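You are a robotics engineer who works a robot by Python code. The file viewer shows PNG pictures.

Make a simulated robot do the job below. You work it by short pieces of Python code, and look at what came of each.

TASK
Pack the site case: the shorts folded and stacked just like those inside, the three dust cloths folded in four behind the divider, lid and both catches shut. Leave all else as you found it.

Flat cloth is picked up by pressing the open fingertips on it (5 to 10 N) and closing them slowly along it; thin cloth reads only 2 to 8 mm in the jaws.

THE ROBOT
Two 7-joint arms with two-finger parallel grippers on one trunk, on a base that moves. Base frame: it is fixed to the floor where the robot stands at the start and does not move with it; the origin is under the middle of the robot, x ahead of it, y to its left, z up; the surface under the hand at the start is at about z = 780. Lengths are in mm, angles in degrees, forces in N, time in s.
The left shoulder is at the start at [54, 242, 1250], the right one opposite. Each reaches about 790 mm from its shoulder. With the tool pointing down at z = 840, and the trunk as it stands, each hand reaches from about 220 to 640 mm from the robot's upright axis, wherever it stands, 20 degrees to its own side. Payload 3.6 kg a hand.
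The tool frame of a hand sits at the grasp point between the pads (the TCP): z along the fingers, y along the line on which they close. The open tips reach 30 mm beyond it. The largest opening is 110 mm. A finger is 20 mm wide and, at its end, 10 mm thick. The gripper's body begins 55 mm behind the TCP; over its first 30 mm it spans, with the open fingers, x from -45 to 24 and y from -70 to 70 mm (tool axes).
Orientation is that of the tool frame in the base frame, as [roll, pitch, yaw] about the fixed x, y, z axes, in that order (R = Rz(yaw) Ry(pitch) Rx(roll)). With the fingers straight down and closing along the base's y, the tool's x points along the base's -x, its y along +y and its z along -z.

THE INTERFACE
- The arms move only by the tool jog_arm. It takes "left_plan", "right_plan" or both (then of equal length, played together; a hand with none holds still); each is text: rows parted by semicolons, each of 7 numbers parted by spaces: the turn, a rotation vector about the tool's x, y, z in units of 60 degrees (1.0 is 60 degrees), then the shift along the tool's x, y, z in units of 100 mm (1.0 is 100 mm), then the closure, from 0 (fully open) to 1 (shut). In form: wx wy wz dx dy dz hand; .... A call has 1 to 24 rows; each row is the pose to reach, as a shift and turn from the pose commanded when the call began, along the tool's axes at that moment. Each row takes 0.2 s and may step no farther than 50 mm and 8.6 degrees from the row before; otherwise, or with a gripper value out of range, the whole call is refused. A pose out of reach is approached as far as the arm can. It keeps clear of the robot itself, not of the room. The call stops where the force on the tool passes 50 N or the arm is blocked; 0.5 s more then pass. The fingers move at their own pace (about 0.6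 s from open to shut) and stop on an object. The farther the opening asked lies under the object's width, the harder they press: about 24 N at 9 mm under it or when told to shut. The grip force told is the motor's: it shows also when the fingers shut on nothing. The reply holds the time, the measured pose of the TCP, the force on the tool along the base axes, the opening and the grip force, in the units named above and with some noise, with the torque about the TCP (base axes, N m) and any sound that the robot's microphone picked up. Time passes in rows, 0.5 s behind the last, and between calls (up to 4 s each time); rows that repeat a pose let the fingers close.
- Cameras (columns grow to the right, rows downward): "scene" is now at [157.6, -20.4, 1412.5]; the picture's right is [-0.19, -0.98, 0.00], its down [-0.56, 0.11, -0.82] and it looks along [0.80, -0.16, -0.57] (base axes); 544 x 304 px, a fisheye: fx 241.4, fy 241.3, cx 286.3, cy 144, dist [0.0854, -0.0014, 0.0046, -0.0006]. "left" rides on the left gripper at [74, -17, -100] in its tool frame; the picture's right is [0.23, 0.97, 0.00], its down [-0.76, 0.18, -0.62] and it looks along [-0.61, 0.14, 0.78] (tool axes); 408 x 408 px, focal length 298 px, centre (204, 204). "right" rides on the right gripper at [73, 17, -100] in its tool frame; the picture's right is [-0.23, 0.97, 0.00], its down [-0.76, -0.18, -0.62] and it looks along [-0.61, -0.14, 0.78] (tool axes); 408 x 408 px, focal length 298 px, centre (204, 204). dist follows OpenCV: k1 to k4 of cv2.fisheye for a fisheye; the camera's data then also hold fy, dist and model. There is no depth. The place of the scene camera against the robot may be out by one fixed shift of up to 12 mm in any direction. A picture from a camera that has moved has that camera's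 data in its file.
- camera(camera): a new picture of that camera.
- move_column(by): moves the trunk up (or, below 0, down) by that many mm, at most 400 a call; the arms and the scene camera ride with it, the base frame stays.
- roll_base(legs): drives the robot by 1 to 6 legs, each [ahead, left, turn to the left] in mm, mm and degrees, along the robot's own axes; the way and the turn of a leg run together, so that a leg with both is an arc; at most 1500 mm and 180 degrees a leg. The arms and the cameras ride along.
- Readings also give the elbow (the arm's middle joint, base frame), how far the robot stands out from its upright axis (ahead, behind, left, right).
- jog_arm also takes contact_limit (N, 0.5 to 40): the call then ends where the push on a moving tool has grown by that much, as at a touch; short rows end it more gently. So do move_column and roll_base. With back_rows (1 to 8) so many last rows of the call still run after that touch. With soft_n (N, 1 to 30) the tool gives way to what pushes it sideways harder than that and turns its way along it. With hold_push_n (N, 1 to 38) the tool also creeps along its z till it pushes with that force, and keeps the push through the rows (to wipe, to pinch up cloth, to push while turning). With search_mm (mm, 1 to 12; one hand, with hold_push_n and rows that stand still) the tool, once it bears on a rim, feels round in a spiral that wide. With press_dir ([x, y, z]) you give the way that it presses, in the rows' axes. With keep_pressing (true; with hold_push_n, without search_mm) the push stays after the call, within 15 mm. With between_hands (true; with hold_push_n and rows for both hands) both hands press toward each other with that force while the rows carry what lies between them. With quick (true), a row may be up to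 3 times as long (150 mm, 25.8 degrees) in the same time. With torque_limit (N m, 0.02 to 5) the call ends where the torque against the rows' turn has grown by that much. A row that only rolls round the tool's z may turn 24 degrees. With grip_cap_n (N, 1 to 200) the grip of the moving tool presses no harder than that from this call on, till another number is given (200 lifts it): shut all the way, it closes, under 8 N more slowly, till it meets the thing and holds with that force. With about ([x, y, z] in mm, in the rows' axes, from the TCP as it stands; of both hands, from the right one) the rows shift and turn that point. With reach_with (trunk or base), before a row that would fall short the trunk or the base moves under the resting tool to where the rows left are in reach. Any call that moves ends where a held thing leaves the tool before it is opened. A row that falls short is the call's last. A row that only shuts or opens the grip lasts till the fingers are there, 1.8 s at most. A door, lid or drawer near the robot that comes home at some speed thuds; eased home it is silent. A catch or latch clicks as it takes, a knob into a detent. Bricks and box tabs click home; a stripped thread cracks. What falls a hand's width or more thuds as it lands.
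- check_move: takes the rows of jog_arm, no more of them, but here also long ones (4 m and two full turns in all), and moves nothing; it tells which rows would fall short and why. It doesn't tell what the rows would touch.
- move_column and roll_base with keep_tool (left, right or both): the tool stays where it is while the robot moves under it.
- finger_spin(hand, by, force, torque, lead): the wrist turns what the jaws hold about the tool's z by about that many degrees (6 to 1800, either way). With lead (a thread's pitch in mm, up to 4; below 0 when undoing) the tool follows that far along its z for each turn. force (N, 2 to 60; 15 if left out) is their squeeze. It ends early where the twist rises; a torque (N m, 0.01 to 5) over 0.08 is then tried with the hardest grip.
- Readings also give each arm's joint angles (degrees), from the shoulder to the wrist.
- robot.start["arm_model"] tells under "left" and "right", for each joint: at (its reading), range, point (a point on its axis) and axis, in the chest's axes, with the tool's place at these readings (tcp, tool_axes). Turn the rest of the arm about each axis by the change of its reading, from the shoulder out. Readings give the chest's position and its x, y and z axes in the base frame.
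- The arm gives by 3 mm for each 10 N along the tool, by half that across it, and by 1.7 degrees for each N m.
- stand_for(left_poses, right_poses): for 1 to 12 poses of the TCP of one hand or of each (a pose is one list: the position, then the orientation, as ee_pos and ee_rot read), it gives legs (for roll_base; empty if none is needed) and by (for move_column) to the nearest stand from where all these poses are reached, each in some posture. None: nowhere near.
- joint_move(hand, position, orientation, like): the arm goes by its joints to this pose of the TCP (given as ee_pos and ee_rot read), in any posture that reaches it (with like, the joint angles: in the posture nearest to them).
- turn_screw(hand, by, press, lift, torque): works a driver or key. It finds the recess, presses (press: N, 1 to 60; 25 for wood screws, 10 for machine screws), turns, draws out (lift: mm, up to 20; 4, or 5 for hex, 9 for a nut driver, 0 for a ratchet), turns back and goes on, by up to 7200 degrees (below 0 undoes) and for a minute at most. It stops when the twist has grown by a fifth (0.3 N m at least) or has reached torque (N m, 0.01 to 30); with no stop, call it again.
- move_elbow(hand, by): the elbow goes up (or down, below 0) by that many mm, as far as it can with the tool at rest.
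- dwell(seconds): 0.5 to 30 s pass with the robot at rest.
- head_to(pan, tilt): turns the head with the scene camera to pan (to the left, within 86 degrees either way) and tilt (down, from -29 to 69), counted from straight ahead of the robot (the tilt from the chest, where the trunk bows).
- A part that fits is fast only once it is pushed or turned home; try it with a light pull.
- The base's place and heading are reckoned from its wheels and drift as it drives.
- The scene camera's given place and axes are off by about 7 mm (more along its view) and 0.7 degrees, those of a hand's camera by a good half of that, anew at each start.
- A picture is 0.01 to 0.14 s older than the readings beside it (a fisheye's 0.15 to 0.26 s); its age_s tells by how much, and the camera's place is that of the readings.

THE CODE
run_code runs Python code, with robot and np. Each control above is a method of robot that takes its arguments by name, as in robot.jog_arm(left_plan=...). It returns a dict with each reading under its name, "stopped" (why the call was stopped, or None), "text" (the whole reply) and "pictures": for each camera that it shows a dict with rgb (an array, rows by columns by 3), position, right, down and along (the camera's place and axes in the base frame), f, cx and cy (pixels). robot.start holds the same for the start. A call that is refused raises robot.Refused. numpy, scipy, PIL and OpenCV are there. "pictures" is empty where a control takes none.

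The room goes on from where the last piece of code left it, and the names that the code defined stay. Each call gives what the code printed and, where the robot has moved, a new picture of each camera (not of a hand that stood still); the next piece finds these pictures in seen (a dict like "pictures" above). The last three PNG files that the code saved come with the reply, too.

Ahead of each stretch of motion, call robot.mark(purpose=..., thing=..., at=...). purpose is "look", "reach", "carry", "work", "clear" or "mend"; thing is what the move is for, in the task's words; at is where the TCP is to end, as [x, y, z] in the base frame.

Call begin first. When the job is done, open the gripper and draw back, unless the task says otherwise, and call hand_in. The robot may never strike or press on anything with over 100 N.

Request:
begin()

```text
The code runs in /workdir/runs/start0.
time_s: 0.0
left_ee_pos: [422.2, 127.4, 1034.6]
left_ee_rot: [180.0, -0.5, 179.9]
left_ft_force: [0.0, 0.0, 0.0]
left_moment: [0.0, 0.0, 0.0]
left_gripper_width: 110.0
left_grip_force: 0.1
left_joint angles: [107.0, 33.4, -108.6, 111.3, -111.3, 89.9, -131.1]
left_elbow: [325.9, 391.0, 1296.1]
right_ee_pos: [416.5, -228.5, 980.5]
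right_ee_rot: [-180.0, 0.4, -179.9]
right_ft_force: [0.0, 0.0, 0.0]
right_moment: [0.0, 0.0, 0.0]
right_gripper_width: 110.0
right_grip_force: 0.1
right_joint angles: [91.8, 52.1, -100.7, 115.7, -126.6, 94.0, -143.7]
right_elbow: [268.2, -469.8, 1231.0]
trunk travel left (down, up): [-365.0, 398.0]
robot x, y, heading: [-1.3, -2.2, 0.1]
stands out: [480.0, 320.0, 460.0, 540.0]
chest position: [35.0, -0.1, 1251.8]
chest axes: [[0.9954, 0.0, -0.096], [0.0, 1.0, 0.0001], [0.096, -0.0001, 0.9954]]
head pan, tilt: [-11.2, 34.9]
at 0 s; pictures: scene, right, left
```

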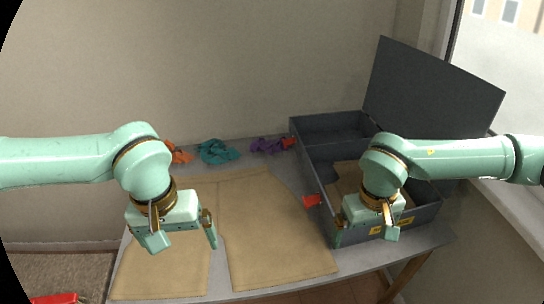

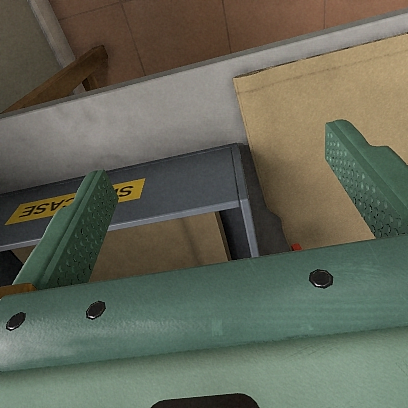

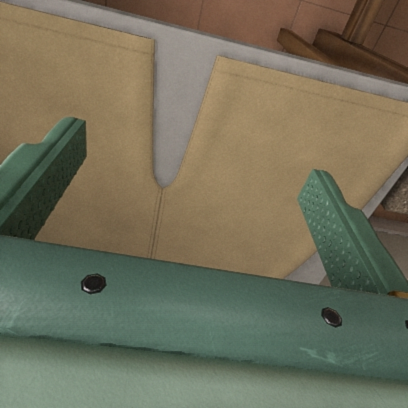

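```python
import numpy as np, cv2, json
from PIL import Image
print(robot.start.keys())
p=robot.start['pictures']
for k,v in p.items():
    print(k,{a:(b if a!='rgb' else b.shape) for a,b in v.items()})
print(robot.start['arm_model'])
def save(img,name,s=3,box=None):
    if box is not None:
        img=img[box[1]:box[3],box[0]:box[2]]
    Image.fromarray(cv2.resize(np.ascontiguousarray(img),None,fx=s,fy=s,interpolation=cv2.INTER_CUBIC)).save(name)
save(p['scene']['rgb'],'s0.png',3)
print([m for m in dir(robot) if not m.startswith('_')])
```

```text
dict_keys(['stopped', 'text', 'time_s', 'left_ee_pos', 'left_ee_rot', 'left_ft_force', 'left_moment', 'left_gripper_width', 'left_grip_force', 'left_joint angles', 'left_elbow', 'right_ee_pos', 'right_ee_rot', 'right_ft_force', 'right_moment', 'right_gripper_width', 'right_grip_force', 'right_joint angles', 'right_elbow', 'trunk travel left (down, up)', 'robot x, y, heading', 'stands out', 'chest position', 'chest axes', 'head pan, tilt', 'pictures', 'arm_model'])
scene {'position': array([ 157.6,  -20.4, 1412.5]), 'right': array([-0.1942, -0.981 ,  0.    ]), 'down': array([-0.5622,  0.1113, -0.8195]), 'along': array([ 0.8039, -0.1592, -0.5731]), 'f': 241.4, 'cx': 286.3, 'cy': 144.0, 'fy': 241.3, 'dist': array([ 0.0854, -0.0014,  0.0046, -0.0006]), 'model': 'fisheye', 'age_s': 0.223, 'rgb': (304, 544, 3)}
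right {'position': array([ 343. , -211.5, 1080.8]), 'right': array([0.227 , 0.9739, 0.0019]), 'down': array([ 0.7579, -0.1779,  0.6276]), 'along': array([ 0.6116, -0.141 , -0.7784]), 'f': 298.1, 'cx': 204.0, 'cy': 204.0, 'age_s': 0.018, 'rgb': (408, 408, 3)}
left {'position': array([ 349.4,  110.7, 1135.7]), 'right': array([-0.2235,  0.9747,  0.0032]), 'down': array([0.7682, 0.1741, 0.616 ]), 'along': array([ 0.5999,  0.1402, -0.7877]), 'f': 298.1, 'cx': 204.0, 'cy': 204.0, 'age_s': 0.04, 'rgb': (408, 408, 3)}
{'left': {'at': [107.01, 33.43, -108.61, 111.32, -111.29, 89.88, -131.08], 'range': [[-66.0, 170.0], [-23.0, 147.0], [-147.0, 147.0], [2.0, 144.0], [-164.0, 164.0], [-164.0, 164.0], [-172.0, 172.0]], 'point': [[19.4, 173.7, 0.2], [19.4, 241.8, 0.2], [94.0, 293.3, 23.1], [285.6, 390.6, 72.1], [337.7, 310.8, 55.9], [389.0, 127.3, 10.7], [393.8, 127.3, -44.1]], 'axis': [[0.0, -1.0, 0.0001], [-0.2931, 0.0001, 0.9561], [-0.7979, -0.5509, -0.2446], [0.1097, 0.2663, -0.9576], [-0.2621, 0.9371, 0.2305], [0.608, 0.5671, 0.5557], [-0.0871, -0.0008, 0.9962]], 'slides': [False, False, False, False, False, False, False], 'tcp': [405.6, 127.4, -178.6], 'tool_axes': [[-0.9962, 0.0023, -0.0871], [0.0023, 1.0, 0.001], [0.0871, 0.0008, -0.9962]]}, 'right': {'at': [91.85, 52.15, -100.71, 115.66, -126.56, 94.01, -143.72], 'range': [[-66.0, 170.0], [-23.0, 147.0], [-147.0, 147.0], [2.0, 144.0], [-164.0, 164.0], [-164.0, 164.0], [-172.0, 172.0]], 'point': [[19.4, -173.6, 0.2], [19.4, -241.6, 0.2], [76.8, -315.5, 2.1], [233.5, -470.4, 1.8], [299.9, -401.9, -13.8], [385.9, -228.6, -43.8], [391.5, -228.5, -98.5]], 'axis': [[0.0, -1.0, 0.0001], [0.0327, -0.0001, -0.9995], [0.6133, -0.7896, 0.0201], [0.1145, 0.1141, 0.9868], [0.4388, 0.8854, -0.1533], [-0.4594, 0.6974, -0.5501], [0.1026, 0.0002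, -0.9947]], 'slides': [False, False, False, False, False, False, False], 'tcp': [405.4, -228.5, -232.8], 'tool_axes': [[-0.9947, -0.0015, -0.1026], [-0.0016, 1.0, 0.0001], [0.1026, 0.0002, -0.9947]]}}
['Refused', 'start']
at 0 s; pictures: s0.png
```

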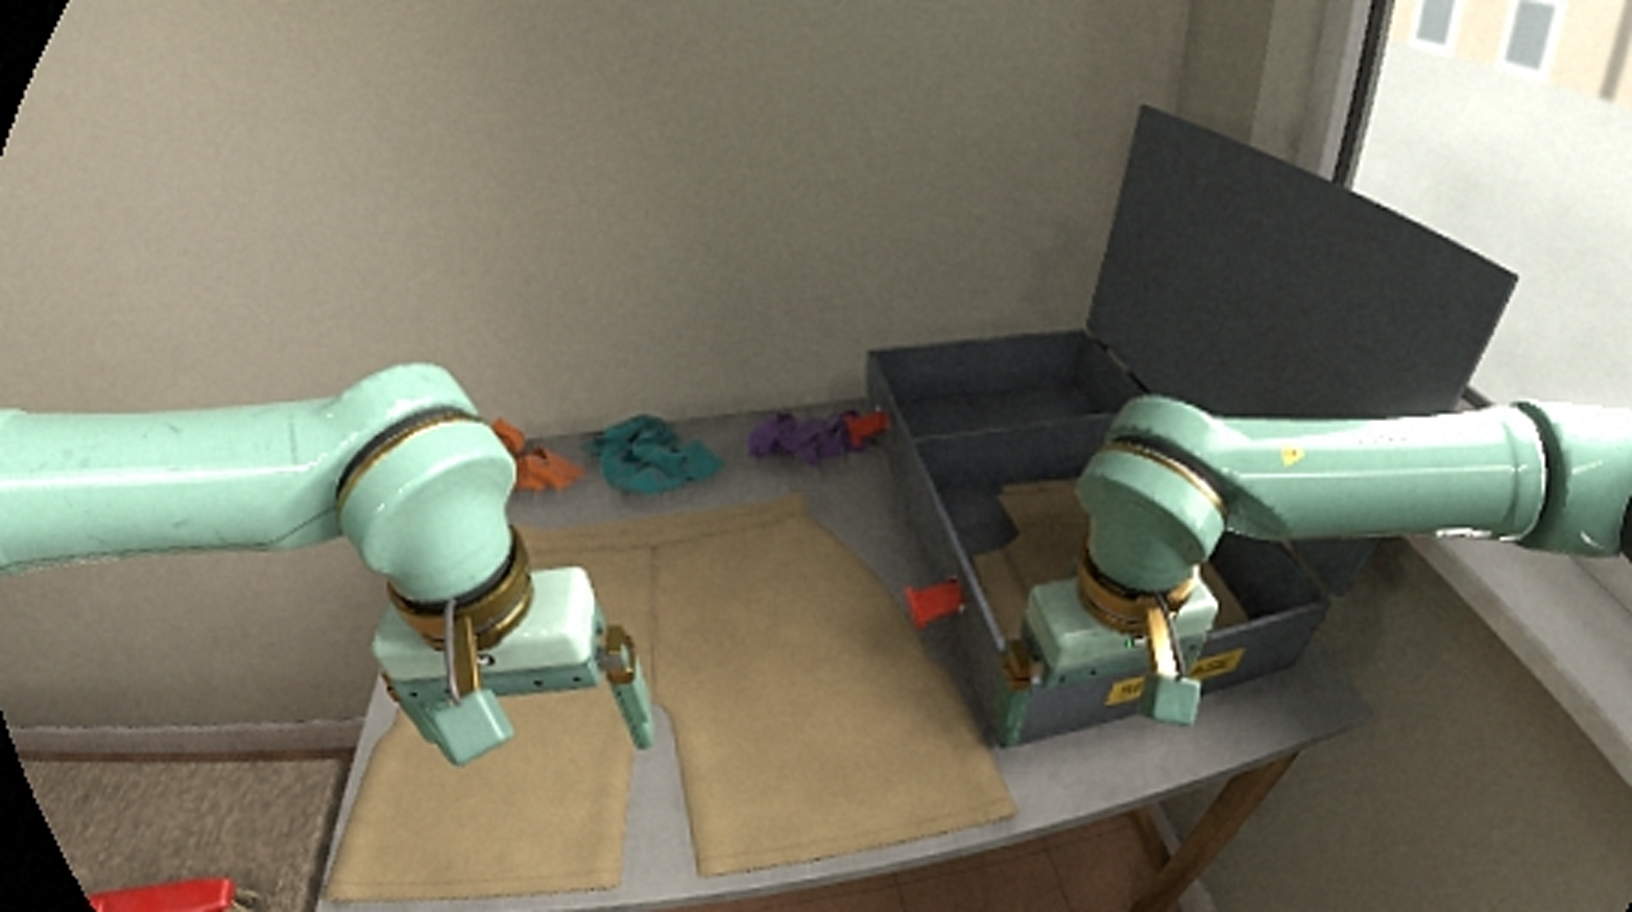

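```python
def proj(c,P):
    P=np.asarray(P,float); d=P-np.asarray(c['position'])
    x=d@np.asarray(c['right']); y=d@np.asarray(c['down']); z=d@np.asarray(c['along'])
    if c.get('model')=='fisheye':
        r=np.hypot(x,y); th=np.arctan2(r,z); k=c['dist']
        td=th*(1+k[0]*th**2+k[1]*th**4+k[2]*th**6+k[3]*th**8)
        s=td/np.maximum(r,1e-9)
        return np.stack([c['cx']+c['f']*x*s,c['cy']+c['fy']*y*s],-1)
    z=np.where(z>1,z,np.nan)
    return np.stack([c['cx']+c['f']*x/z,c['cy']+c['f']*y/z],-1)
def ray(c,u,v):
    if c.get('model')=='fisheye':
        a=(u-c['cx'])/c['f']; b=(v-c['cy'])/c['fy']; td=np.hypot(a,b); k=c['dist']; th=td
        for i in range(20):
            th=td/(1+k[0]*th**2+k[1]*th**4+k[2]*th**6+k[3]*th**8)
        d=np.array([a/td*np.sin(th),b/td*np.sin(th),np.cos(th)])
    else:
        d=np.array([(u-c['cx'])/c['f'],(v-c['cy'])/c['f'],1.]); d/=np.linalg.norm(d)
    return d[0]*np.asarray(c['right'])+d[1]*np.asarray(c['down'])+d[2]*np.asarray(c['along'])
def onz(c,u,v,z=780):
    r=ray(c,u,v); o=np.asarray(c['position']); return o+r*(z-o[2])/r[2]
def tri(obs):
    A=np.zeros((3,3)); b=np.zeros(3)
    for c,u,v in obs:
        r=ray(c,u,v); M=np.eye(3)-np.outer(r,r); A+=M; b+=M@np.asarray(c['position'])
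    P=np.linalg.solve(A,b)
    return P,[np.round(proj(c,P)-[u,v],1) for c,u,v in obs]
def top(c,name=None,z=780,xr=(250,1050),yr=(-650,450),s=1.2,grid=50):
    xs=np.arange(xr[1],xr[0],-1/s); ys=np.arange(yr[1],yr[0],-1/s)
    X,Y=np.meshgrid(xs,ys,indexing='ij')
    uv=proj(c,np.stack([X,Y,np.full_like(X,z)],-1)); uv=np.nan_to_num(uv,nan=-10).astype(np.float32)
    im=cv2.remap(np.ascontiguousarray(c['rgb']),uv[...,0],uv[...,1],cv2.INTER_CUBIC)
    if grid:
        ov=im.copy()
        for x in range(int(np.ceil(xr[0]/grid)*grid),xr[1]+1,grid):
            r=int(round((xr[1]-x)*s)); cv2.line(ov,(0,r),(im.shape[1],r),(255,255,255),1)
        for y in range(int(np.ceil(yr[0]/grid)*grid),yr[1]+1,grid):
            cc=int(round((yr[1]-y)*s)); cv2.line(ov,(cc,0),(cc,im.shape[0]),(255,255,255),1)
        im=cv2.addWeighted(ov,.22,im,.78,0)
        for x in range(int(np.ceil(xr[0]/grid)*grid),xr[1]+1,grid):
            r=int(round((xr[1]-x)*s)); cv2.putText(im,str(x),(2,r-2),0,.42,(255,255,0),1)
        for y in range(int(np.ceil(yr[0]/grid)*grid),yr[1]+1,grid):
            cc=int(round((yr[1]-y)*s)); cv2.putText(im,str(y),(cc+2,12),0,.42,(0,255,255),1)
    if name: Image.fromarray(im).save(name)
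    return im
P0=p
top(p['scene'],'t0.png');top(p['left'],'t1.png');top(p['right'],'t2.png')
```

```text
at 0 s; pictures: t0.png, t1.png, t2.png
```

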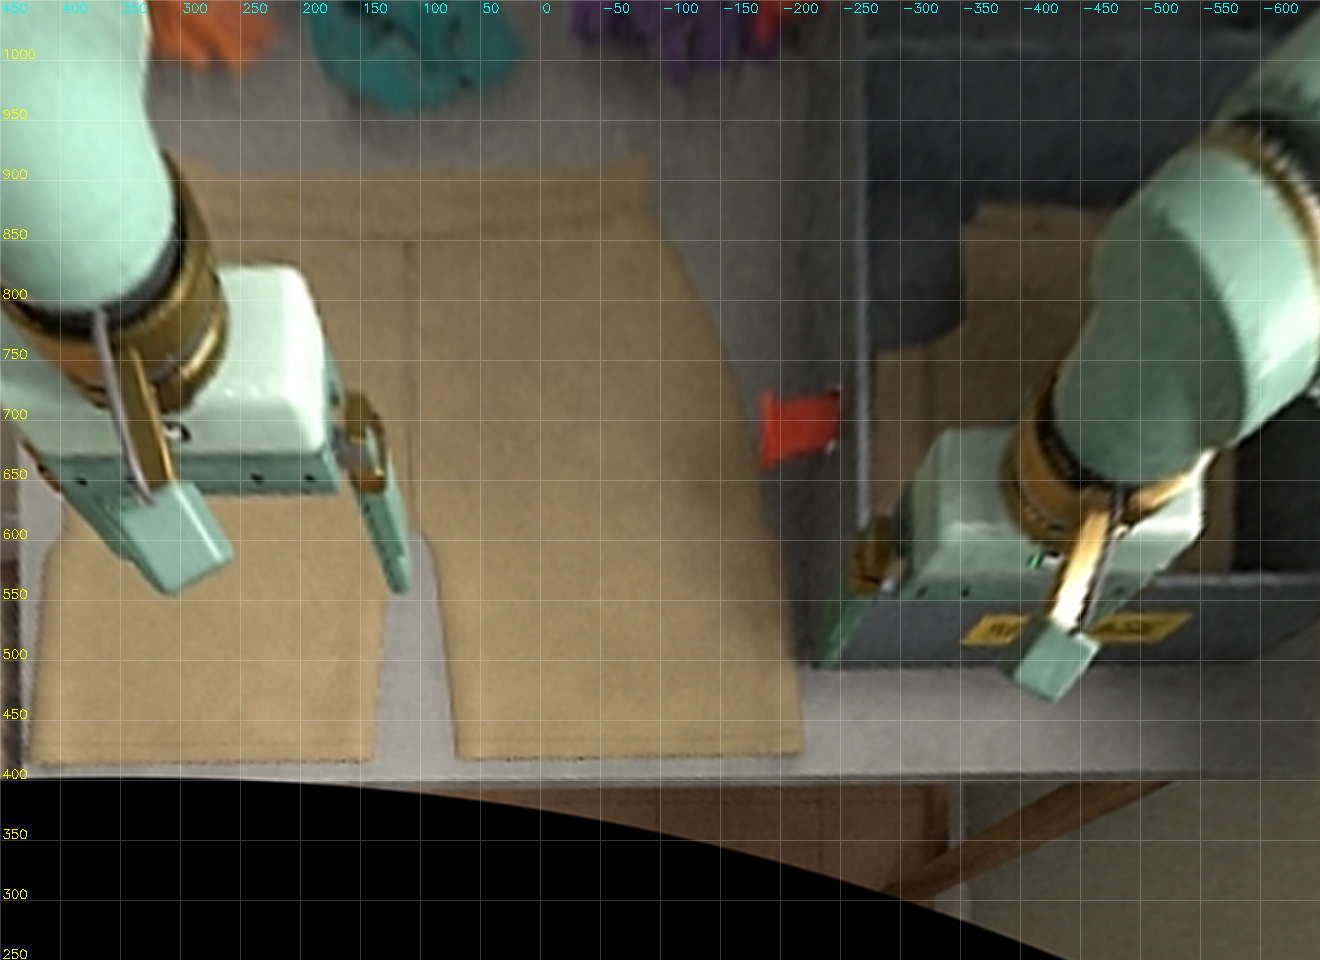

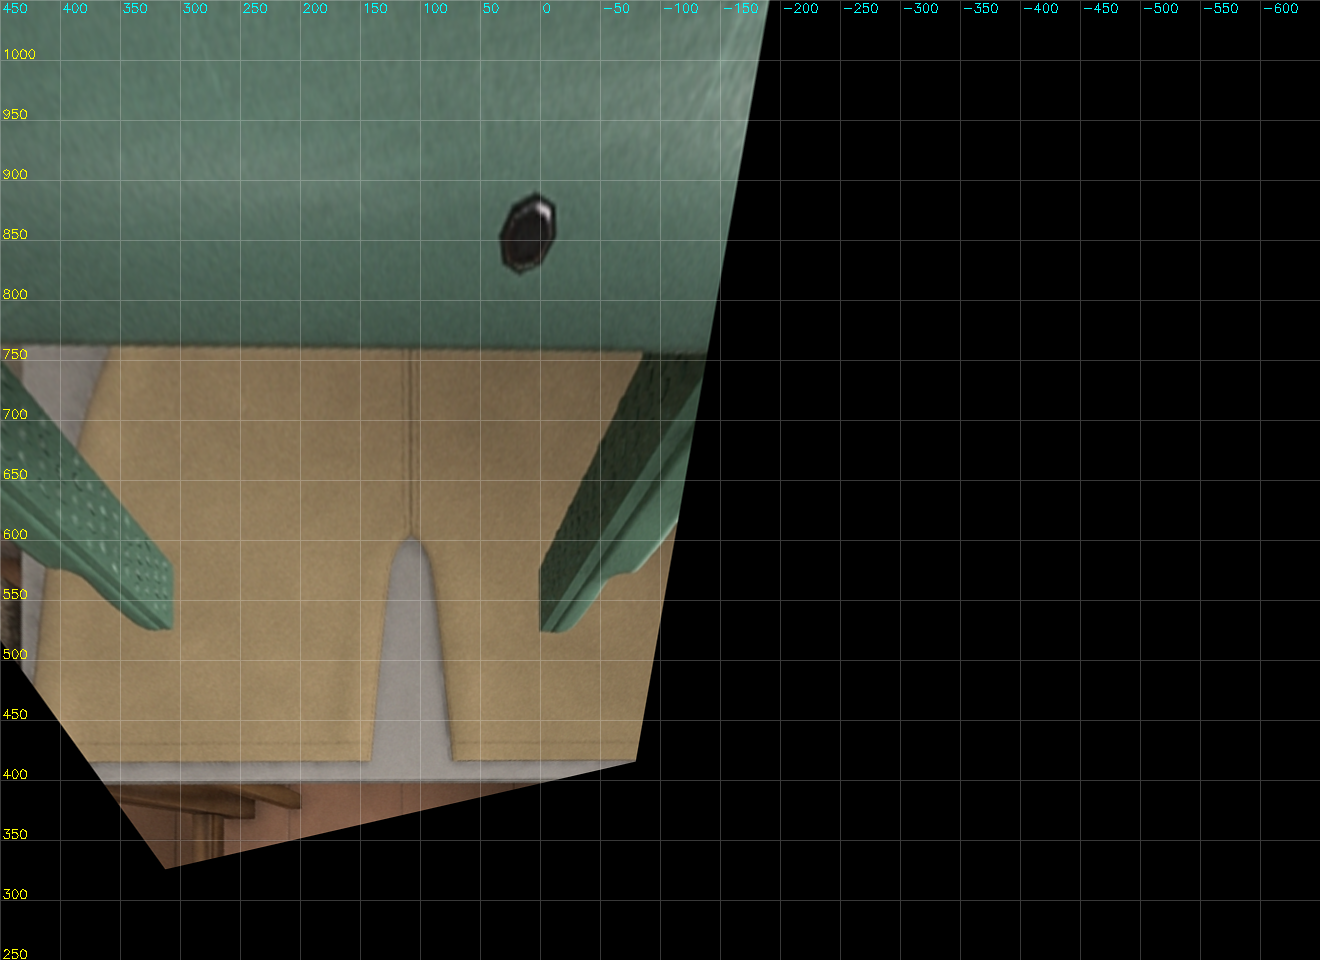

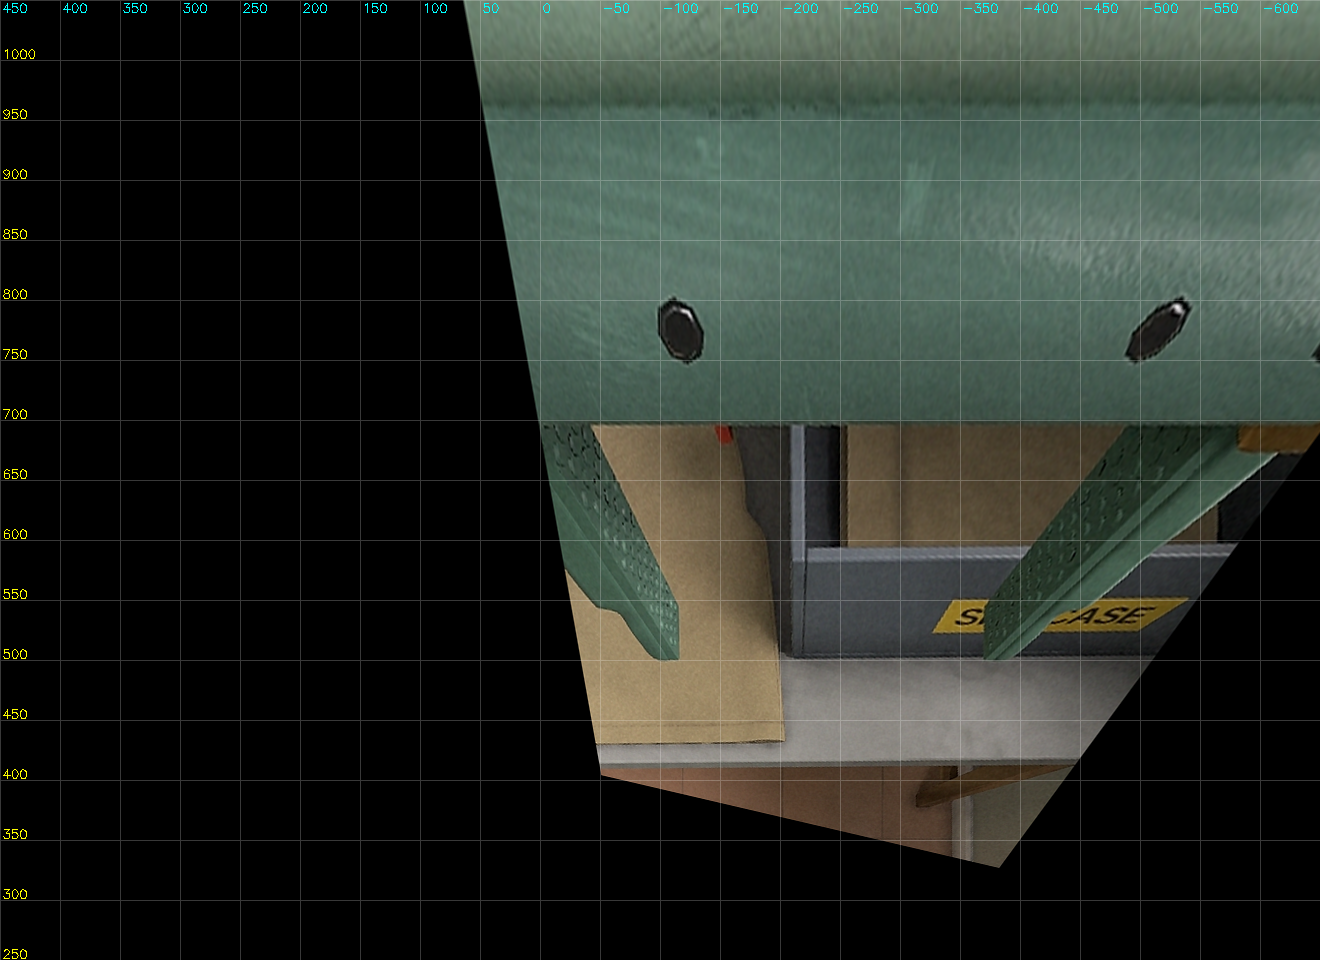

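```python
for pose in ([700,100,810,180,0,180],[880,250,810,180,0,180],[1030,100,810,180,0,180],[1030,100,810,180,30,180],[1030,100,810,180,-30,180]):
    try:
        r=robot.stand_for(left_poses=[pose]); print(pose,r['text'])
    except Exception as e: print(e)
for pose in ([950,-400,810,180,0,180],[700,-400,810,180,0,180]):
    r=robot.stand_for(right_poses=[pose]); print(pose,r['text'])
print(r.keys())
r=robot.check_move(left_plan="0 0 0 -3 0 2.2 0; 0 0 0 -4.6 0 2.2 0"); print(r['text'])
save(P0['scene']['rgb'],'s1.png',7,(280,100,480,260))
```

```text
[700, 100, 810, 180, 0, 180] legs: [[75.0, 0.0, 0.0]]
by: -300.0
[880, 250, 810, 180, 0, 180] legs: [[300.0, 0.0, 0.0], [0.0, 0.0, -15.0]]
by: -100.0
[1030, 100, 810, 180, 0, 180] legs: [[300.0, 75.0, 0.0], [0.0, 0.0, -60.0]]
by: -100.0
[1030, 100, 810, 180, 30, 180] legs: [[300.0, 0.0, 0.0], [0.0, 0.0, -30.0]]
by: -100.0
[1030, 100, 810, 180, -30, 180] legs: [[825.0, 750.0, 0.0], [0.0, 0.0, -90.0]]
by: -300.0
[950, -400, 810, 180, 0, 180] legs: [[300.0, -225.0, 0.0], [0.0, 0.0, 30.0]]
by: -100.0
[700, -400, 810, 180, 0, 180] legs: [[75.0, 0.0, 0.0]]
by: -300.0
dict_keys(['stopped', 'text', 'legs', 'by', 'pictures'])
left hand would fall short: row 1, 2 (row 1: joint 7 at its end (1 is at the shoulder); short by 140.0 mm and 0.0 degrees; no clear posture reaches the last pose from here; it does with the base 200.0 mm ahead and 0.0 to the left and the trunk moved by -300.0; with reach_with the robot looks for a place from which the rows are in reach)
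at 0 s; pictures: scene, s1.png
```

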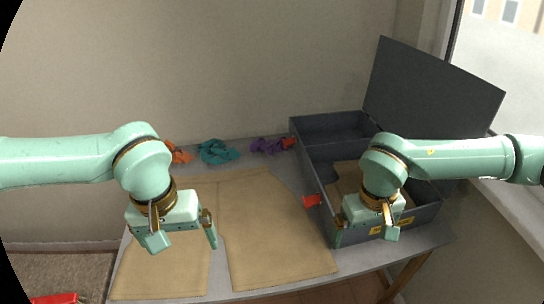

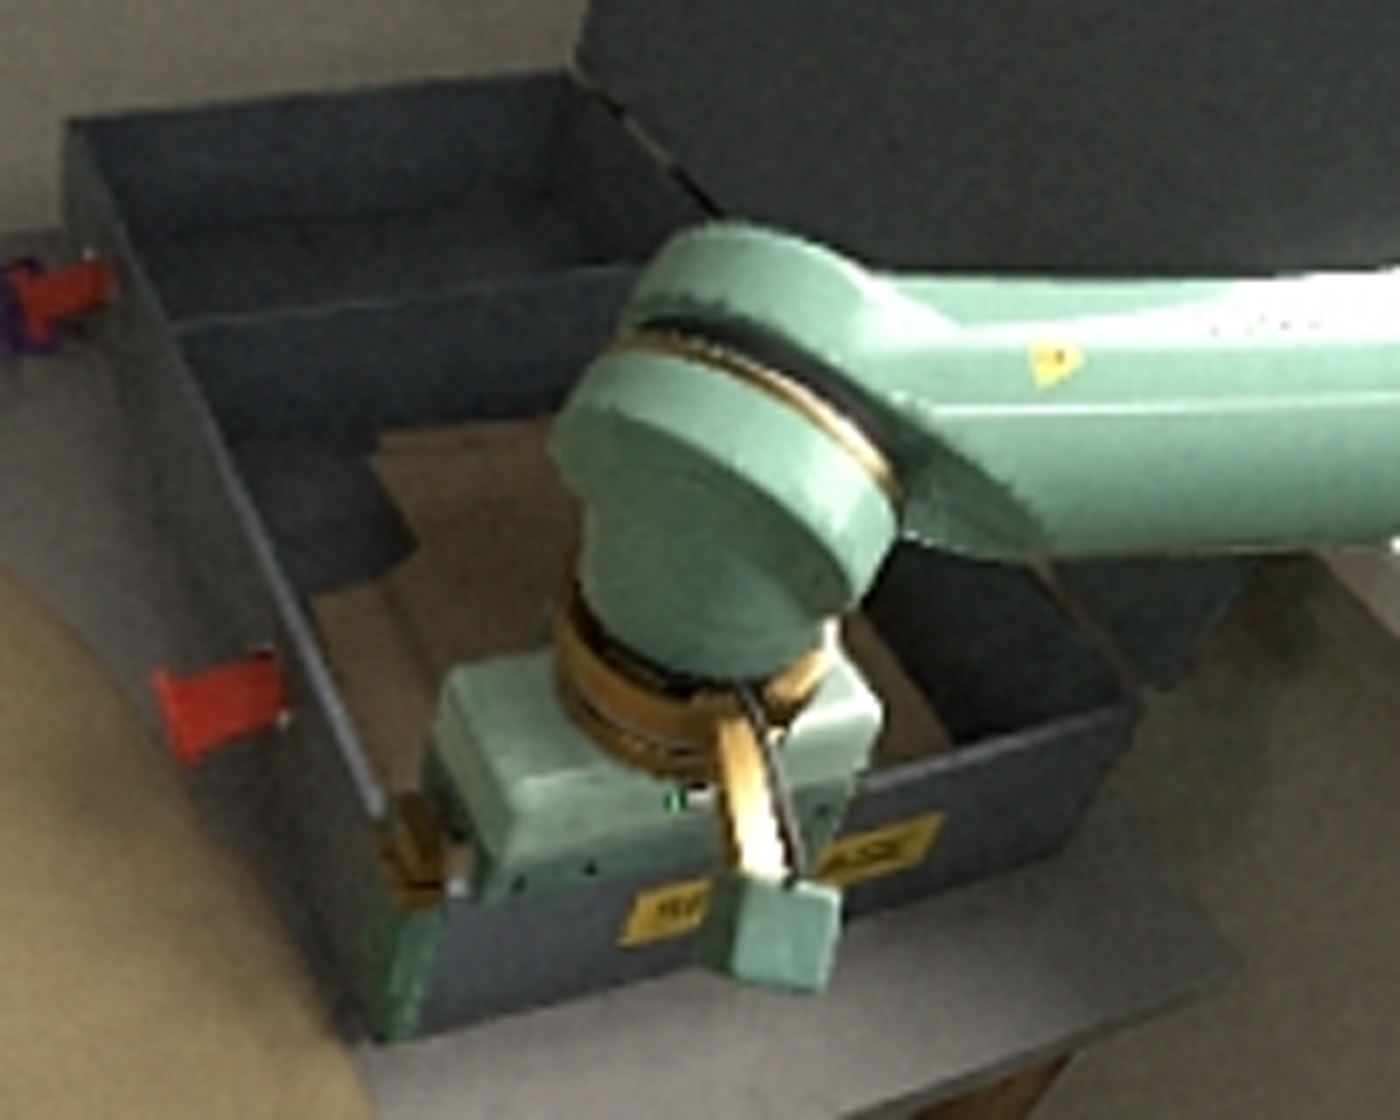

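```python
from scipy.spatial.transform import Rotation as Rot, Slerp
from scipy.interpolate import PchipInterpolator
R0=np.diag([-1.,1,-1])
def Rm(rpy): return Rot.from_euler('xyz',rpy,degrees=True).as_matrix()
def rpy(R): return Rot.from_matrix(R).as_euler('xyz',degrees=True)
def Rz(a): return Rot.from_euler('z',a,degrees=True).as_matrix()
def Ry(a): return Rot.from_euler('y',a,degrees=True).as_matrix()
def Rx(a): return Rot.from_euler('x',a,degrees=True).as_matrix()
def D(yaw=0,fwd=0,side=0):
    # tool down, turned by yaw; fingers leaned toward own-forward by fwd, toward own-left by side
    return Rz(yaw)@Ry(-fwd)@Rx(side)@R0
S={'last':robot.start,'cmd':{},'g':{'left':0.,'right':0.}}
def meas(h): 
    r=S['last']; return np.array(r[h+'_ee_pos'],float),Rm(r[h+'_ee_rot'])
def sync(hs=('left','right')):
    for h in hs: S['cmd'][h]=meas(h)
sync()
def upd(r):
    if 'left_ee_pos' in r: S['last']=r
    return r
def st(r=None,j=False):
    r=r or S['last']
    print('t',r.get('time_s'),'stopped:',r['stopped'])
    for h in ('left','right'):
        print(' ',h,r[h+'_ee_pos'],r[h+'_ee_rot'],'F',r[h+'_ft_force'],'w',r[h+'_gripper_width'],'gf',r[h+'_grip_force'], (r[h+'_joint angles'],r[h+'_elbow']) if j else '')
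    for l in r['text'].split('\n'):
        k=l.split(':')[0]
        if k not in r and l.strip(): print('  >',l)
    for k in r:
        if 'sound' in k or 'heard' in k: print('  >',k,r[k])
def dense(start,wps,n=400):
    # start=(p,R,g); wps=[(p,R,g)] None keeps; smooth curve through the waypoints
    Ps=[start[0]];Rs=[start[1]];Gs=[start[2]]
    for w in wps:
        w=list(w)+[None]*(3-len(w))
        Ps.append(np.array(w[0],float) if w[0] is not None else Ps[-1]);Rs.append(w[1] if w[1] is not None else Rs[-1]);Gs.append(w[2] if w[2] is not None else Gs[-1])
    return np.array(Ps),Rs,np.array(Gs)
def plan(wl=None,wr=None,step=40,astep=7.5,starts=None,ease=True):
    hs={h:w for h,w in (('left',wl),('right',wr)) if w}
    W={h:dense((starts[h] if starts else (*S['cmd'][h],S['g'][h])),w) for h,w in hs.items()}
    m=len(next(iter(W.values()))[0]); 
    steps=np.broadcast_to(step,(m-1,)).astype(float)
    dur=np.zeros(m-1)
    for h,(P,Rs,G) in W.items():
        assert len(P)==m
        for i in range(m-1):
            a=np.degrees(np.linalg.norm(Rot.from_matrix(Rs[i].T@Rs[i+1]).as_rotvec()))
            dur[i]=max(dur[i],np.linalg.norm(P[i+1]-P[i])/steps[i],a/astep,0.3)
    T=np.r_[0,np.cumsum(dur)]
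    n=int(np.ceil(T[-1]))+(1 if ease and T[-1]>2 else 0)
    while True:
        w=np.ones(n)
        if ease and n>3: w[0]=.55;w[-1]=.5
        t=np.clip(np.cumsum(w)/w.sum()*T[-1],0,T[-1])
        out={};ok=True
        for h,(P,Rs,G) in W.items():
            pp=PchipInterpolator(T,P)(t) if m>2 else P[0]+np.outer(t/T[-1],P[1]-P[0])
            rr=Slerp(T,Rot.from_matrix(np.array(Rs)))(t).as_matrix(); gg=np.interp(t,T,G)
            out[h]=list(zip(pp,rr,gg))
            pa=np.vstack([P[0],pp]); ra=Rot.from_matrix(np.concatenate([[Rs[0]],rr]))
            if np.linalg.norm(np.diff(pa,axis=0),axis=1).max()>48.5 or np.degrees((ra[:-1].inv()*ra[1:]).magnitude()).max()>8.3: ok=False
        if ok: return out
        n+=1
def rows(base,seq):
    p0,Rb=base; o=[]
    for p_,R_,g in seq:
        w=np.degrees(Rot.from_matrix(Rb.T@R_).as_rotvec())/60; d=Rb.T@(np.asarray(p_)-p0)/100
        o.append(' '.join('%.4f'%v for v in (*w,*d,min(1,max(0,g)))))
    return '; '.join(o)
def play(pl,quiet=False,**kw):
    n=len(next(iter(pl.values()))); k=int(np.ceil(n/24)); cuts=np.linspace(0,n,k+1).round().astype(int)
    for a,b in zip(cuts[:-1],cuts[1:]):
        args={h+'_plan':rows(S['cmd'][h],s[a:b]) for h,s in pl.items()}
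        r=upd(robot.jog_arm(**args,**kw)); bad=False
        for h,s in pl.items():
            S['g'][h]=s[b-1][2]; pm,Rm_=meas(h)
            e=np.linalg.norm(pm-s[b-1][0]); ea=np.degrees(Rot.from_matrix(Rm_.T@s[b-1][1]).magnitude())
            if r['stopped'] or e>6 or ea>3 or 'hold_push_n' in kw or 'soft_n' in kw:
                S['cmd'][h]=(pm,Rm_)
                if r['stopped'] or not ('hold_push_n' in kw or 'soft_n' in kw): bad=True; print('!!',h,'off by',round(e,1),round(ea,1))
            else: S['cmd'][h]=(np.array(s[b-1][0]),s[b-1][1])
        if bad: break
    if not quiet or bad: st(r)
    S['bad']=bad
    return r
def chk(pl):
    n=len(next(iter(pl.values()))); idx=np.unique(np.linspace(0,n-1,min(n,24)).round().astype(int))
    r=robot.check_move(**{h+'_plan':rows(S['cmd'][h],[s[i] for i in idx]) for h,s in pl.items()}); print(n,'rows:',r['text']); return r
def go(wl=None,wr=None,step=40,astep=7.5,**kw): return play(plan(wl,wr,step,astep),**kw)
def cam(name='scene',n=1):
    cs=[robot.camera(camera=name)['pictures'][name] for i in range(n)]
    c=dict(cs[-1]); c['rgb']=np.mean([x['rgb'].astype(float) for x in cs],0).round().astype(np.uint8); return c
def gam(im,g=.6): return (255*(im/255.)**g).astype(np.uint8)
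c=P0['scene']
for nm,(u,v) in dict(nl_top=(1003,650),nr_top=(1328,600),fl_top=(868,352),fr_top=(1088,333),div_l=(915,442),lid_far=(1143,104),lid_near=(1518,277)).items():
    print(nm,[onz(c,u/3-.33,v/3-.33,z).round() for z in (880,900)], ray(c,u/3,v/3).round(3))
for nm,(u,v) in dict(nl_b=(1003,745),nr_b=(1296,660),tab_nr=(1368,712)).items(): print(nm,onz(c,u/3-.33,v/3-.33).round())
c=P0['right']
print(onz(c,250,142),tri([(c,236,144),(P0['scene'],1003/3,745/3)]))
pl=plan(wr=[([470,-420,1070],D(0))]);chk(pl)
```

```text
nl_top [array([ 538., -230.,  880.]), array([ 523., -222.,  900.])] [ 0.552 -0.306 -0.776]
nr_top [array([ 505., -595.,  880.]), array([ 492., -573.,  900.])] [ 0.404 -0.671 -0.622]
fl_top [array([1115., -223.,  880.]), array([1079., -215.,  900.])] [ 0.858 -0.183 -0.479]
fr_top [array([1115., -596.,  880.]), array([1079., -574.,  900.])] [ 0.773 -0.466 -0.431]
div_l [array([ 872., -233.,  880.]), array([ 845., -225.,  900.])] [ 0.779 -0.233 -0.583]
lid_far [array([ 3413., -2089.,   880.]), array([ 3291., -2012.,   900.])] [ 0.835 -0.532 -0.138]
lid_near [array([ 1284., -2072.,   880.]), array([ 1242., -1995.,   900.])] [ 0.468 -0.855 -0.222]
nl_b [ 496. -230.  780.]
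nr_b [ 503. -597.  780.]
tab_nr [ 413. -639.  780.]
[ 504.88023565 -196.17808638  780.        ] (array([ 467.65157435, -211.60659532,  838.96738195]), [array([-0.7, -4.6]), array([-0.3, -1.5])])
7 rows: right hand would fall short: row 6, 7 (row 6: joint 3, 7 at its end (1 is at the shoulder); short by 23.0 mm and 0.0 degrees; another posture of the arm reaches the last pose; with reach_with the robot looks for a place from which the rows are in reach)
at 0 s; pictures: scene
```

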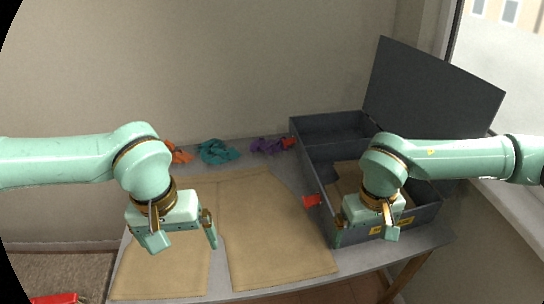

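```python
from scipy.optimize import least_squares
AM=robot.start['arm_model']
def rod(a,t):
    K=np.array([[0,-a[2],a[1]],[a[2],0,-a[0]],[-a[1],a[0],0]]); return np.eye(3)+np.sin(t)*K+(1-np.cos(t))*K@K
def fk(h,q,full=False):
    m=AM[h]; R=np.eye(3); t=np.zeros(3); pts=[];axs=[]
    for i in range(7):
        a=np.array(m['axis'][i]);a/=np.linalg.norm(a); p_=np.array(m['point'][i])
        pts.append(R@p_+t); axs.append(R@a)
        Ri=rod(a,np.radians(q[i]-m['at'][i])); t=t+R@(p_-Ri@p_); R=R@Ri
    P=R@np.array(m['tcp'])+t; Rt=R@np.array(m['tool_axes']).T
    return (P,Rt,np.array(pts),np.array(axs)) if full else (P,Rt)
def chest(r=None):
    r=r or S['last']; return np.array(r['chest position'],float),np.array(r['chest axes'],float).T
def ik(h,p_,R_,ch=None,q0=None,it=60,margin=3):
    cp,cR=ch or chest(); pt=cR.T@(np.asarray(p_,float)-cp); Rt=cR.T@R_
    rg=np.array(AM[h]['range'],float); lo=rg[:,0]+margin; hi=rg[:,1]-margin
    q=np.clip(np.array(q0 if q0 is not None else S['last'][h+'_joint angles'],float),lo,hi)
    for k in range(it):
        P,R,pts,axs=fk(h,q,True)
        e=np.r_[(pt-P)/300,Rot.from_matrix(Rt@R.T).as_rotvec()]
        if np.linalg.norm(e)<1e-3: break
        J=np.vstack([np.cross(axs,P-pts).T/300,axs.T]); free=np.ones(7,bool)
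        for _ in range(3):
            Jf=J*free; dq=np.degrees(Jf.T@np.linalg.solve(Jf@Jf.T+2e-3*np.eye(6),e))
            b=((q<=lo+1e-6)&(dq<0))|((q>=hi-1e-6)&(dq>0))
            if not b.any(): break
            free&=~b
        dq*=min(1,20/max(np.abs(dq).max(),1e-9)); q=np.clip(q+dq,lo,hi)
    P,R,pts,axs=fk(h,q,True)
    return q,np.linalg.norm(pt-P),np.degrees(Rot.from_matrix(Rt@R.T).magnitude()),pts@cR.T+cp
for h in ('left','right'):
    P,R=fk(h,S['last'][h+'_joint angles']);cp,cR=chest();print(cR@P+cp,rpy(cR@R))
h='right'
for pos in ([470,-420,1070],[470,-400,1000],[450,-200,810],[600,-200,810],[450,0,810]):
    print(pos)
    for yaw in (-30,0,30,60,90,120,150,180,210):
        q=np.array(S['last'][h+'_joint angles']); 
        for f in np.linspace(0,1,8)[1:]:
            q,e,ea,pts=ik(h,meas(h)[0]*(1-f)+f*np.array(pos),D(yaw*f),q0=q)
        print('  ',yaw,q.round(),round(e),round(ea),pts[3].round())
```

```text
[ 421.616001    127.19241908 1035.08280185] [179.9369154   -0.51323711 179.84142297]
[ 415.9335956  -228.12199175  980.89045378] [ 179.97551097    0.37602515 -179.83090191]
[470, -420, 1070]
   -30 [ 104.   68. -100.   94. -121.  107. -158.] 0 0 [ 198. -520. 1267.]
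   0 [ 136.   60. -144.  101. -101.   81. -169.] 21 5 [ 201. -503. 1343.]
   30 [ 133.   58. -144.  114. -114.   73. -169.] 73 17 [ 211. -497. 1342.]
   60 [ 128.   43. -144.  115. -118.   63. -169.] 146 25 [ 267. -444. 1360.]
   90 [ 126.   40. -144.  124. -134.   60. -169.] 195 35 [ 282. -428. 1358.]
   120 [ 133.   27. -144.  135. -136.   59. -169.] 260 42 [ 297. -367. 1404.]
   150 [ 161.  -20. -144.  141. -118.   24. -169.] 359 29 [ 197. -119. 1501.]
   180 [ 167.  -20. -144.  141. -150.    0. -169.] 401 13 [ 168. -119. 1515.]
   210 [ 167.  -20. -144.  141. -161.  -19. -169.] 406 11 [ 168. -119. 1515.]
[470, -400, 1000]
   -30 [  94.   66.  -99.   95. -120.   96. -149.] 0 0 [ 209. -514. 1242.]
   0 [ 125.   56. -144.   97.  -97.   71. -169.] 6 1 [ 228. -492. 1323.]
   30 [ 124.   56. -144.  110. -114.   65. -169.] 51 12 [ 231. -491. 1319.]
   60 [ 118.   53. -144.  118. -133.   61. -169.] 99 22 [ 251. -479. 1307.]
   90 [ 111.   42. -144.  112. -142.   48. -169.] 162 32 [ 296. -437. 1294.]
   120 [  90.   25. -144.    5. -161. -125.  -98.] 91 21 [ 340. -360. 1201.]
   150 [ 137.   13. -144.  140. -141.   53. -169.] 299 47 [ 301. -296. 1436.]
   180 [ 167.  -20. -144.  141. -150.   -1. -169.] 388 12 [ 168. -119. 1515.]
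   210 [ 167.  -20. -144.  141. -161.  -17. -169.] 392 11 [ 168. -119. 1515.]
[450, -200, 810]
   -30 [  69.   37.  -98.   89. -135.   78. -114.] 0 0 [ 291. -406. 1126.]
   0 [  72.   36. -103.   89. -131.   75. -142.] 0 0 [ 297. -404. 1137.]
   30 [  76.   36. -109.   89. -127.   71. -169.] 0 0 [ 305. -401. 1150.]
   60 [  96.   23. -144.   95. -113.   42. -169.] 15 5 [ 348. -348. 1231.]
   90 [  94.   24. -144.  103. -141.   43. -169.] 42 14 [ 345. -355. 1219.]
   120 [  88.   26. -144.   98. -161.   29. -169.] 60 27 [ 337. -363. 1191.]
   150 [  86.   26. -144.   90. -161.    9. -169.] 72 45 [ 334. -365. 1181.]
   180 [  67.    8. -144.    5. -161.  -91. -169.] 86 30 [ 316. -269. 1080.]
   210 [ 157.  -20. -144.  138. -161.   -6. -169.] 323 17 [ 210. -119. 1493.]
[600, -200, 810]
   -30 [  71.    5.  -92.   19. -116.   78. -157.] 0 0 [ 339. -240. 1120.]
   0 [  81.   12. -123.   40.  -90.   64. -169.] 12 2 [ 350. -282. 1155.]
   30 [  96.   13. -144.   59.  -80.   42. -169.] 52 18 [ 362. -297. 1229.]
   60 [ 109.   11. -144.   72.  -84.   21. -169.] 186 36 [ 361. -283. 1300.]
   90 [  92.   20. -144.   82. -137.   29. -169.] 70 25 [ 351. -333. 1206.]
   120 [  85.   24. -144.   72. -161.    7. -169.] 63 32 [ 337. -354. 1176.]
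   150 [  72.    8. -144.    5. -161.  -82. -145.] 31 27 [ 329. -270. 1103.]
   180 [  73.    8. -144.    5. -161.  -86. -169.] 35 27 [ 333. -267. 1109.]
   210 [  79.    3. -144.    5. -161. -108. -169.] 90 30 [ 348. -241. 1140.]
[450, 0, 810]
   -30 [  68.    6.  -97.   69. -138.   85. -105.] 0 0 [ 330. -243. 1100.]
   0 [  70.    5. -102.   69. -134.   82. -133.] 0 0 [ 335. -241. 1111.]
   30 [  73.    5. -106.   69. -129.   79. -161.] 0 0 [ 340. -239. 1122.]
   60 [  95.   -9. -144.   76.  -89.   43. -169.] 12 3 [ 360. -178. 1222.]
   90 [  97.   -6. -144.   89. -114.   39. -169.] 37 11 [ 363. -191. 1233.]
   120 [  98.   -4. -144.   99. -140.   38. -169.] 59 20 [ 365. -205. 1238.]
   150 [  97.    0. -144.   99. -161.   25. -169.] 67 33 [ 367. -225. 1236.]
   180 [ 131.  -20. -144.  117. -148.   10. -169.] 202 25 [ 302. -119. 1397.]
   210 [ 138.  -20. -144.  111. -161.  -19. -169.] 238 22 [ 281. -119. 1429.]
at 0 s; pictures: none, as the robot has not moved
```

```python
pl=plan(wr=[([470,-410,1050],D(-20))]);r=chk(pl)
if 'short' not in r['text']:
    robot.mark(purpose='look',thing='the shorts inside the site case',at=[470,-410,1050])
    play(pl)
    upd(robot.head_to(pan=-15,tilt=48))
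    A=cam('scene',6);B=cam('right',3)
    save(gam(A['rgb']),'a.png',3);save(gam(B['rgb'])[::-1,::-1],'b.png',2.5)
    A2=dict(A);A2['rgb']=gam(A['rgb']);top(A2,'t.png',z=800,xr=(400,1150),yr=(-700,100),s=1.3)
```

```text
7 rows: every row is in reach
t 1.9 stopped: None
  left [422.1, 127.6, 1035.0] [180.0, -0.6, 179.9] F [0.0, 0.1, 0.0] w 110.0 gf 0.1 
  right [469.9, -410.1, 1050.0] [-180.0, -0.1, 160.0] F [0.1, 0.0, -0.3] w 110.0 gf 0.0
at 3 s; pictures: scene, right, a.png, b.png, t.png
```

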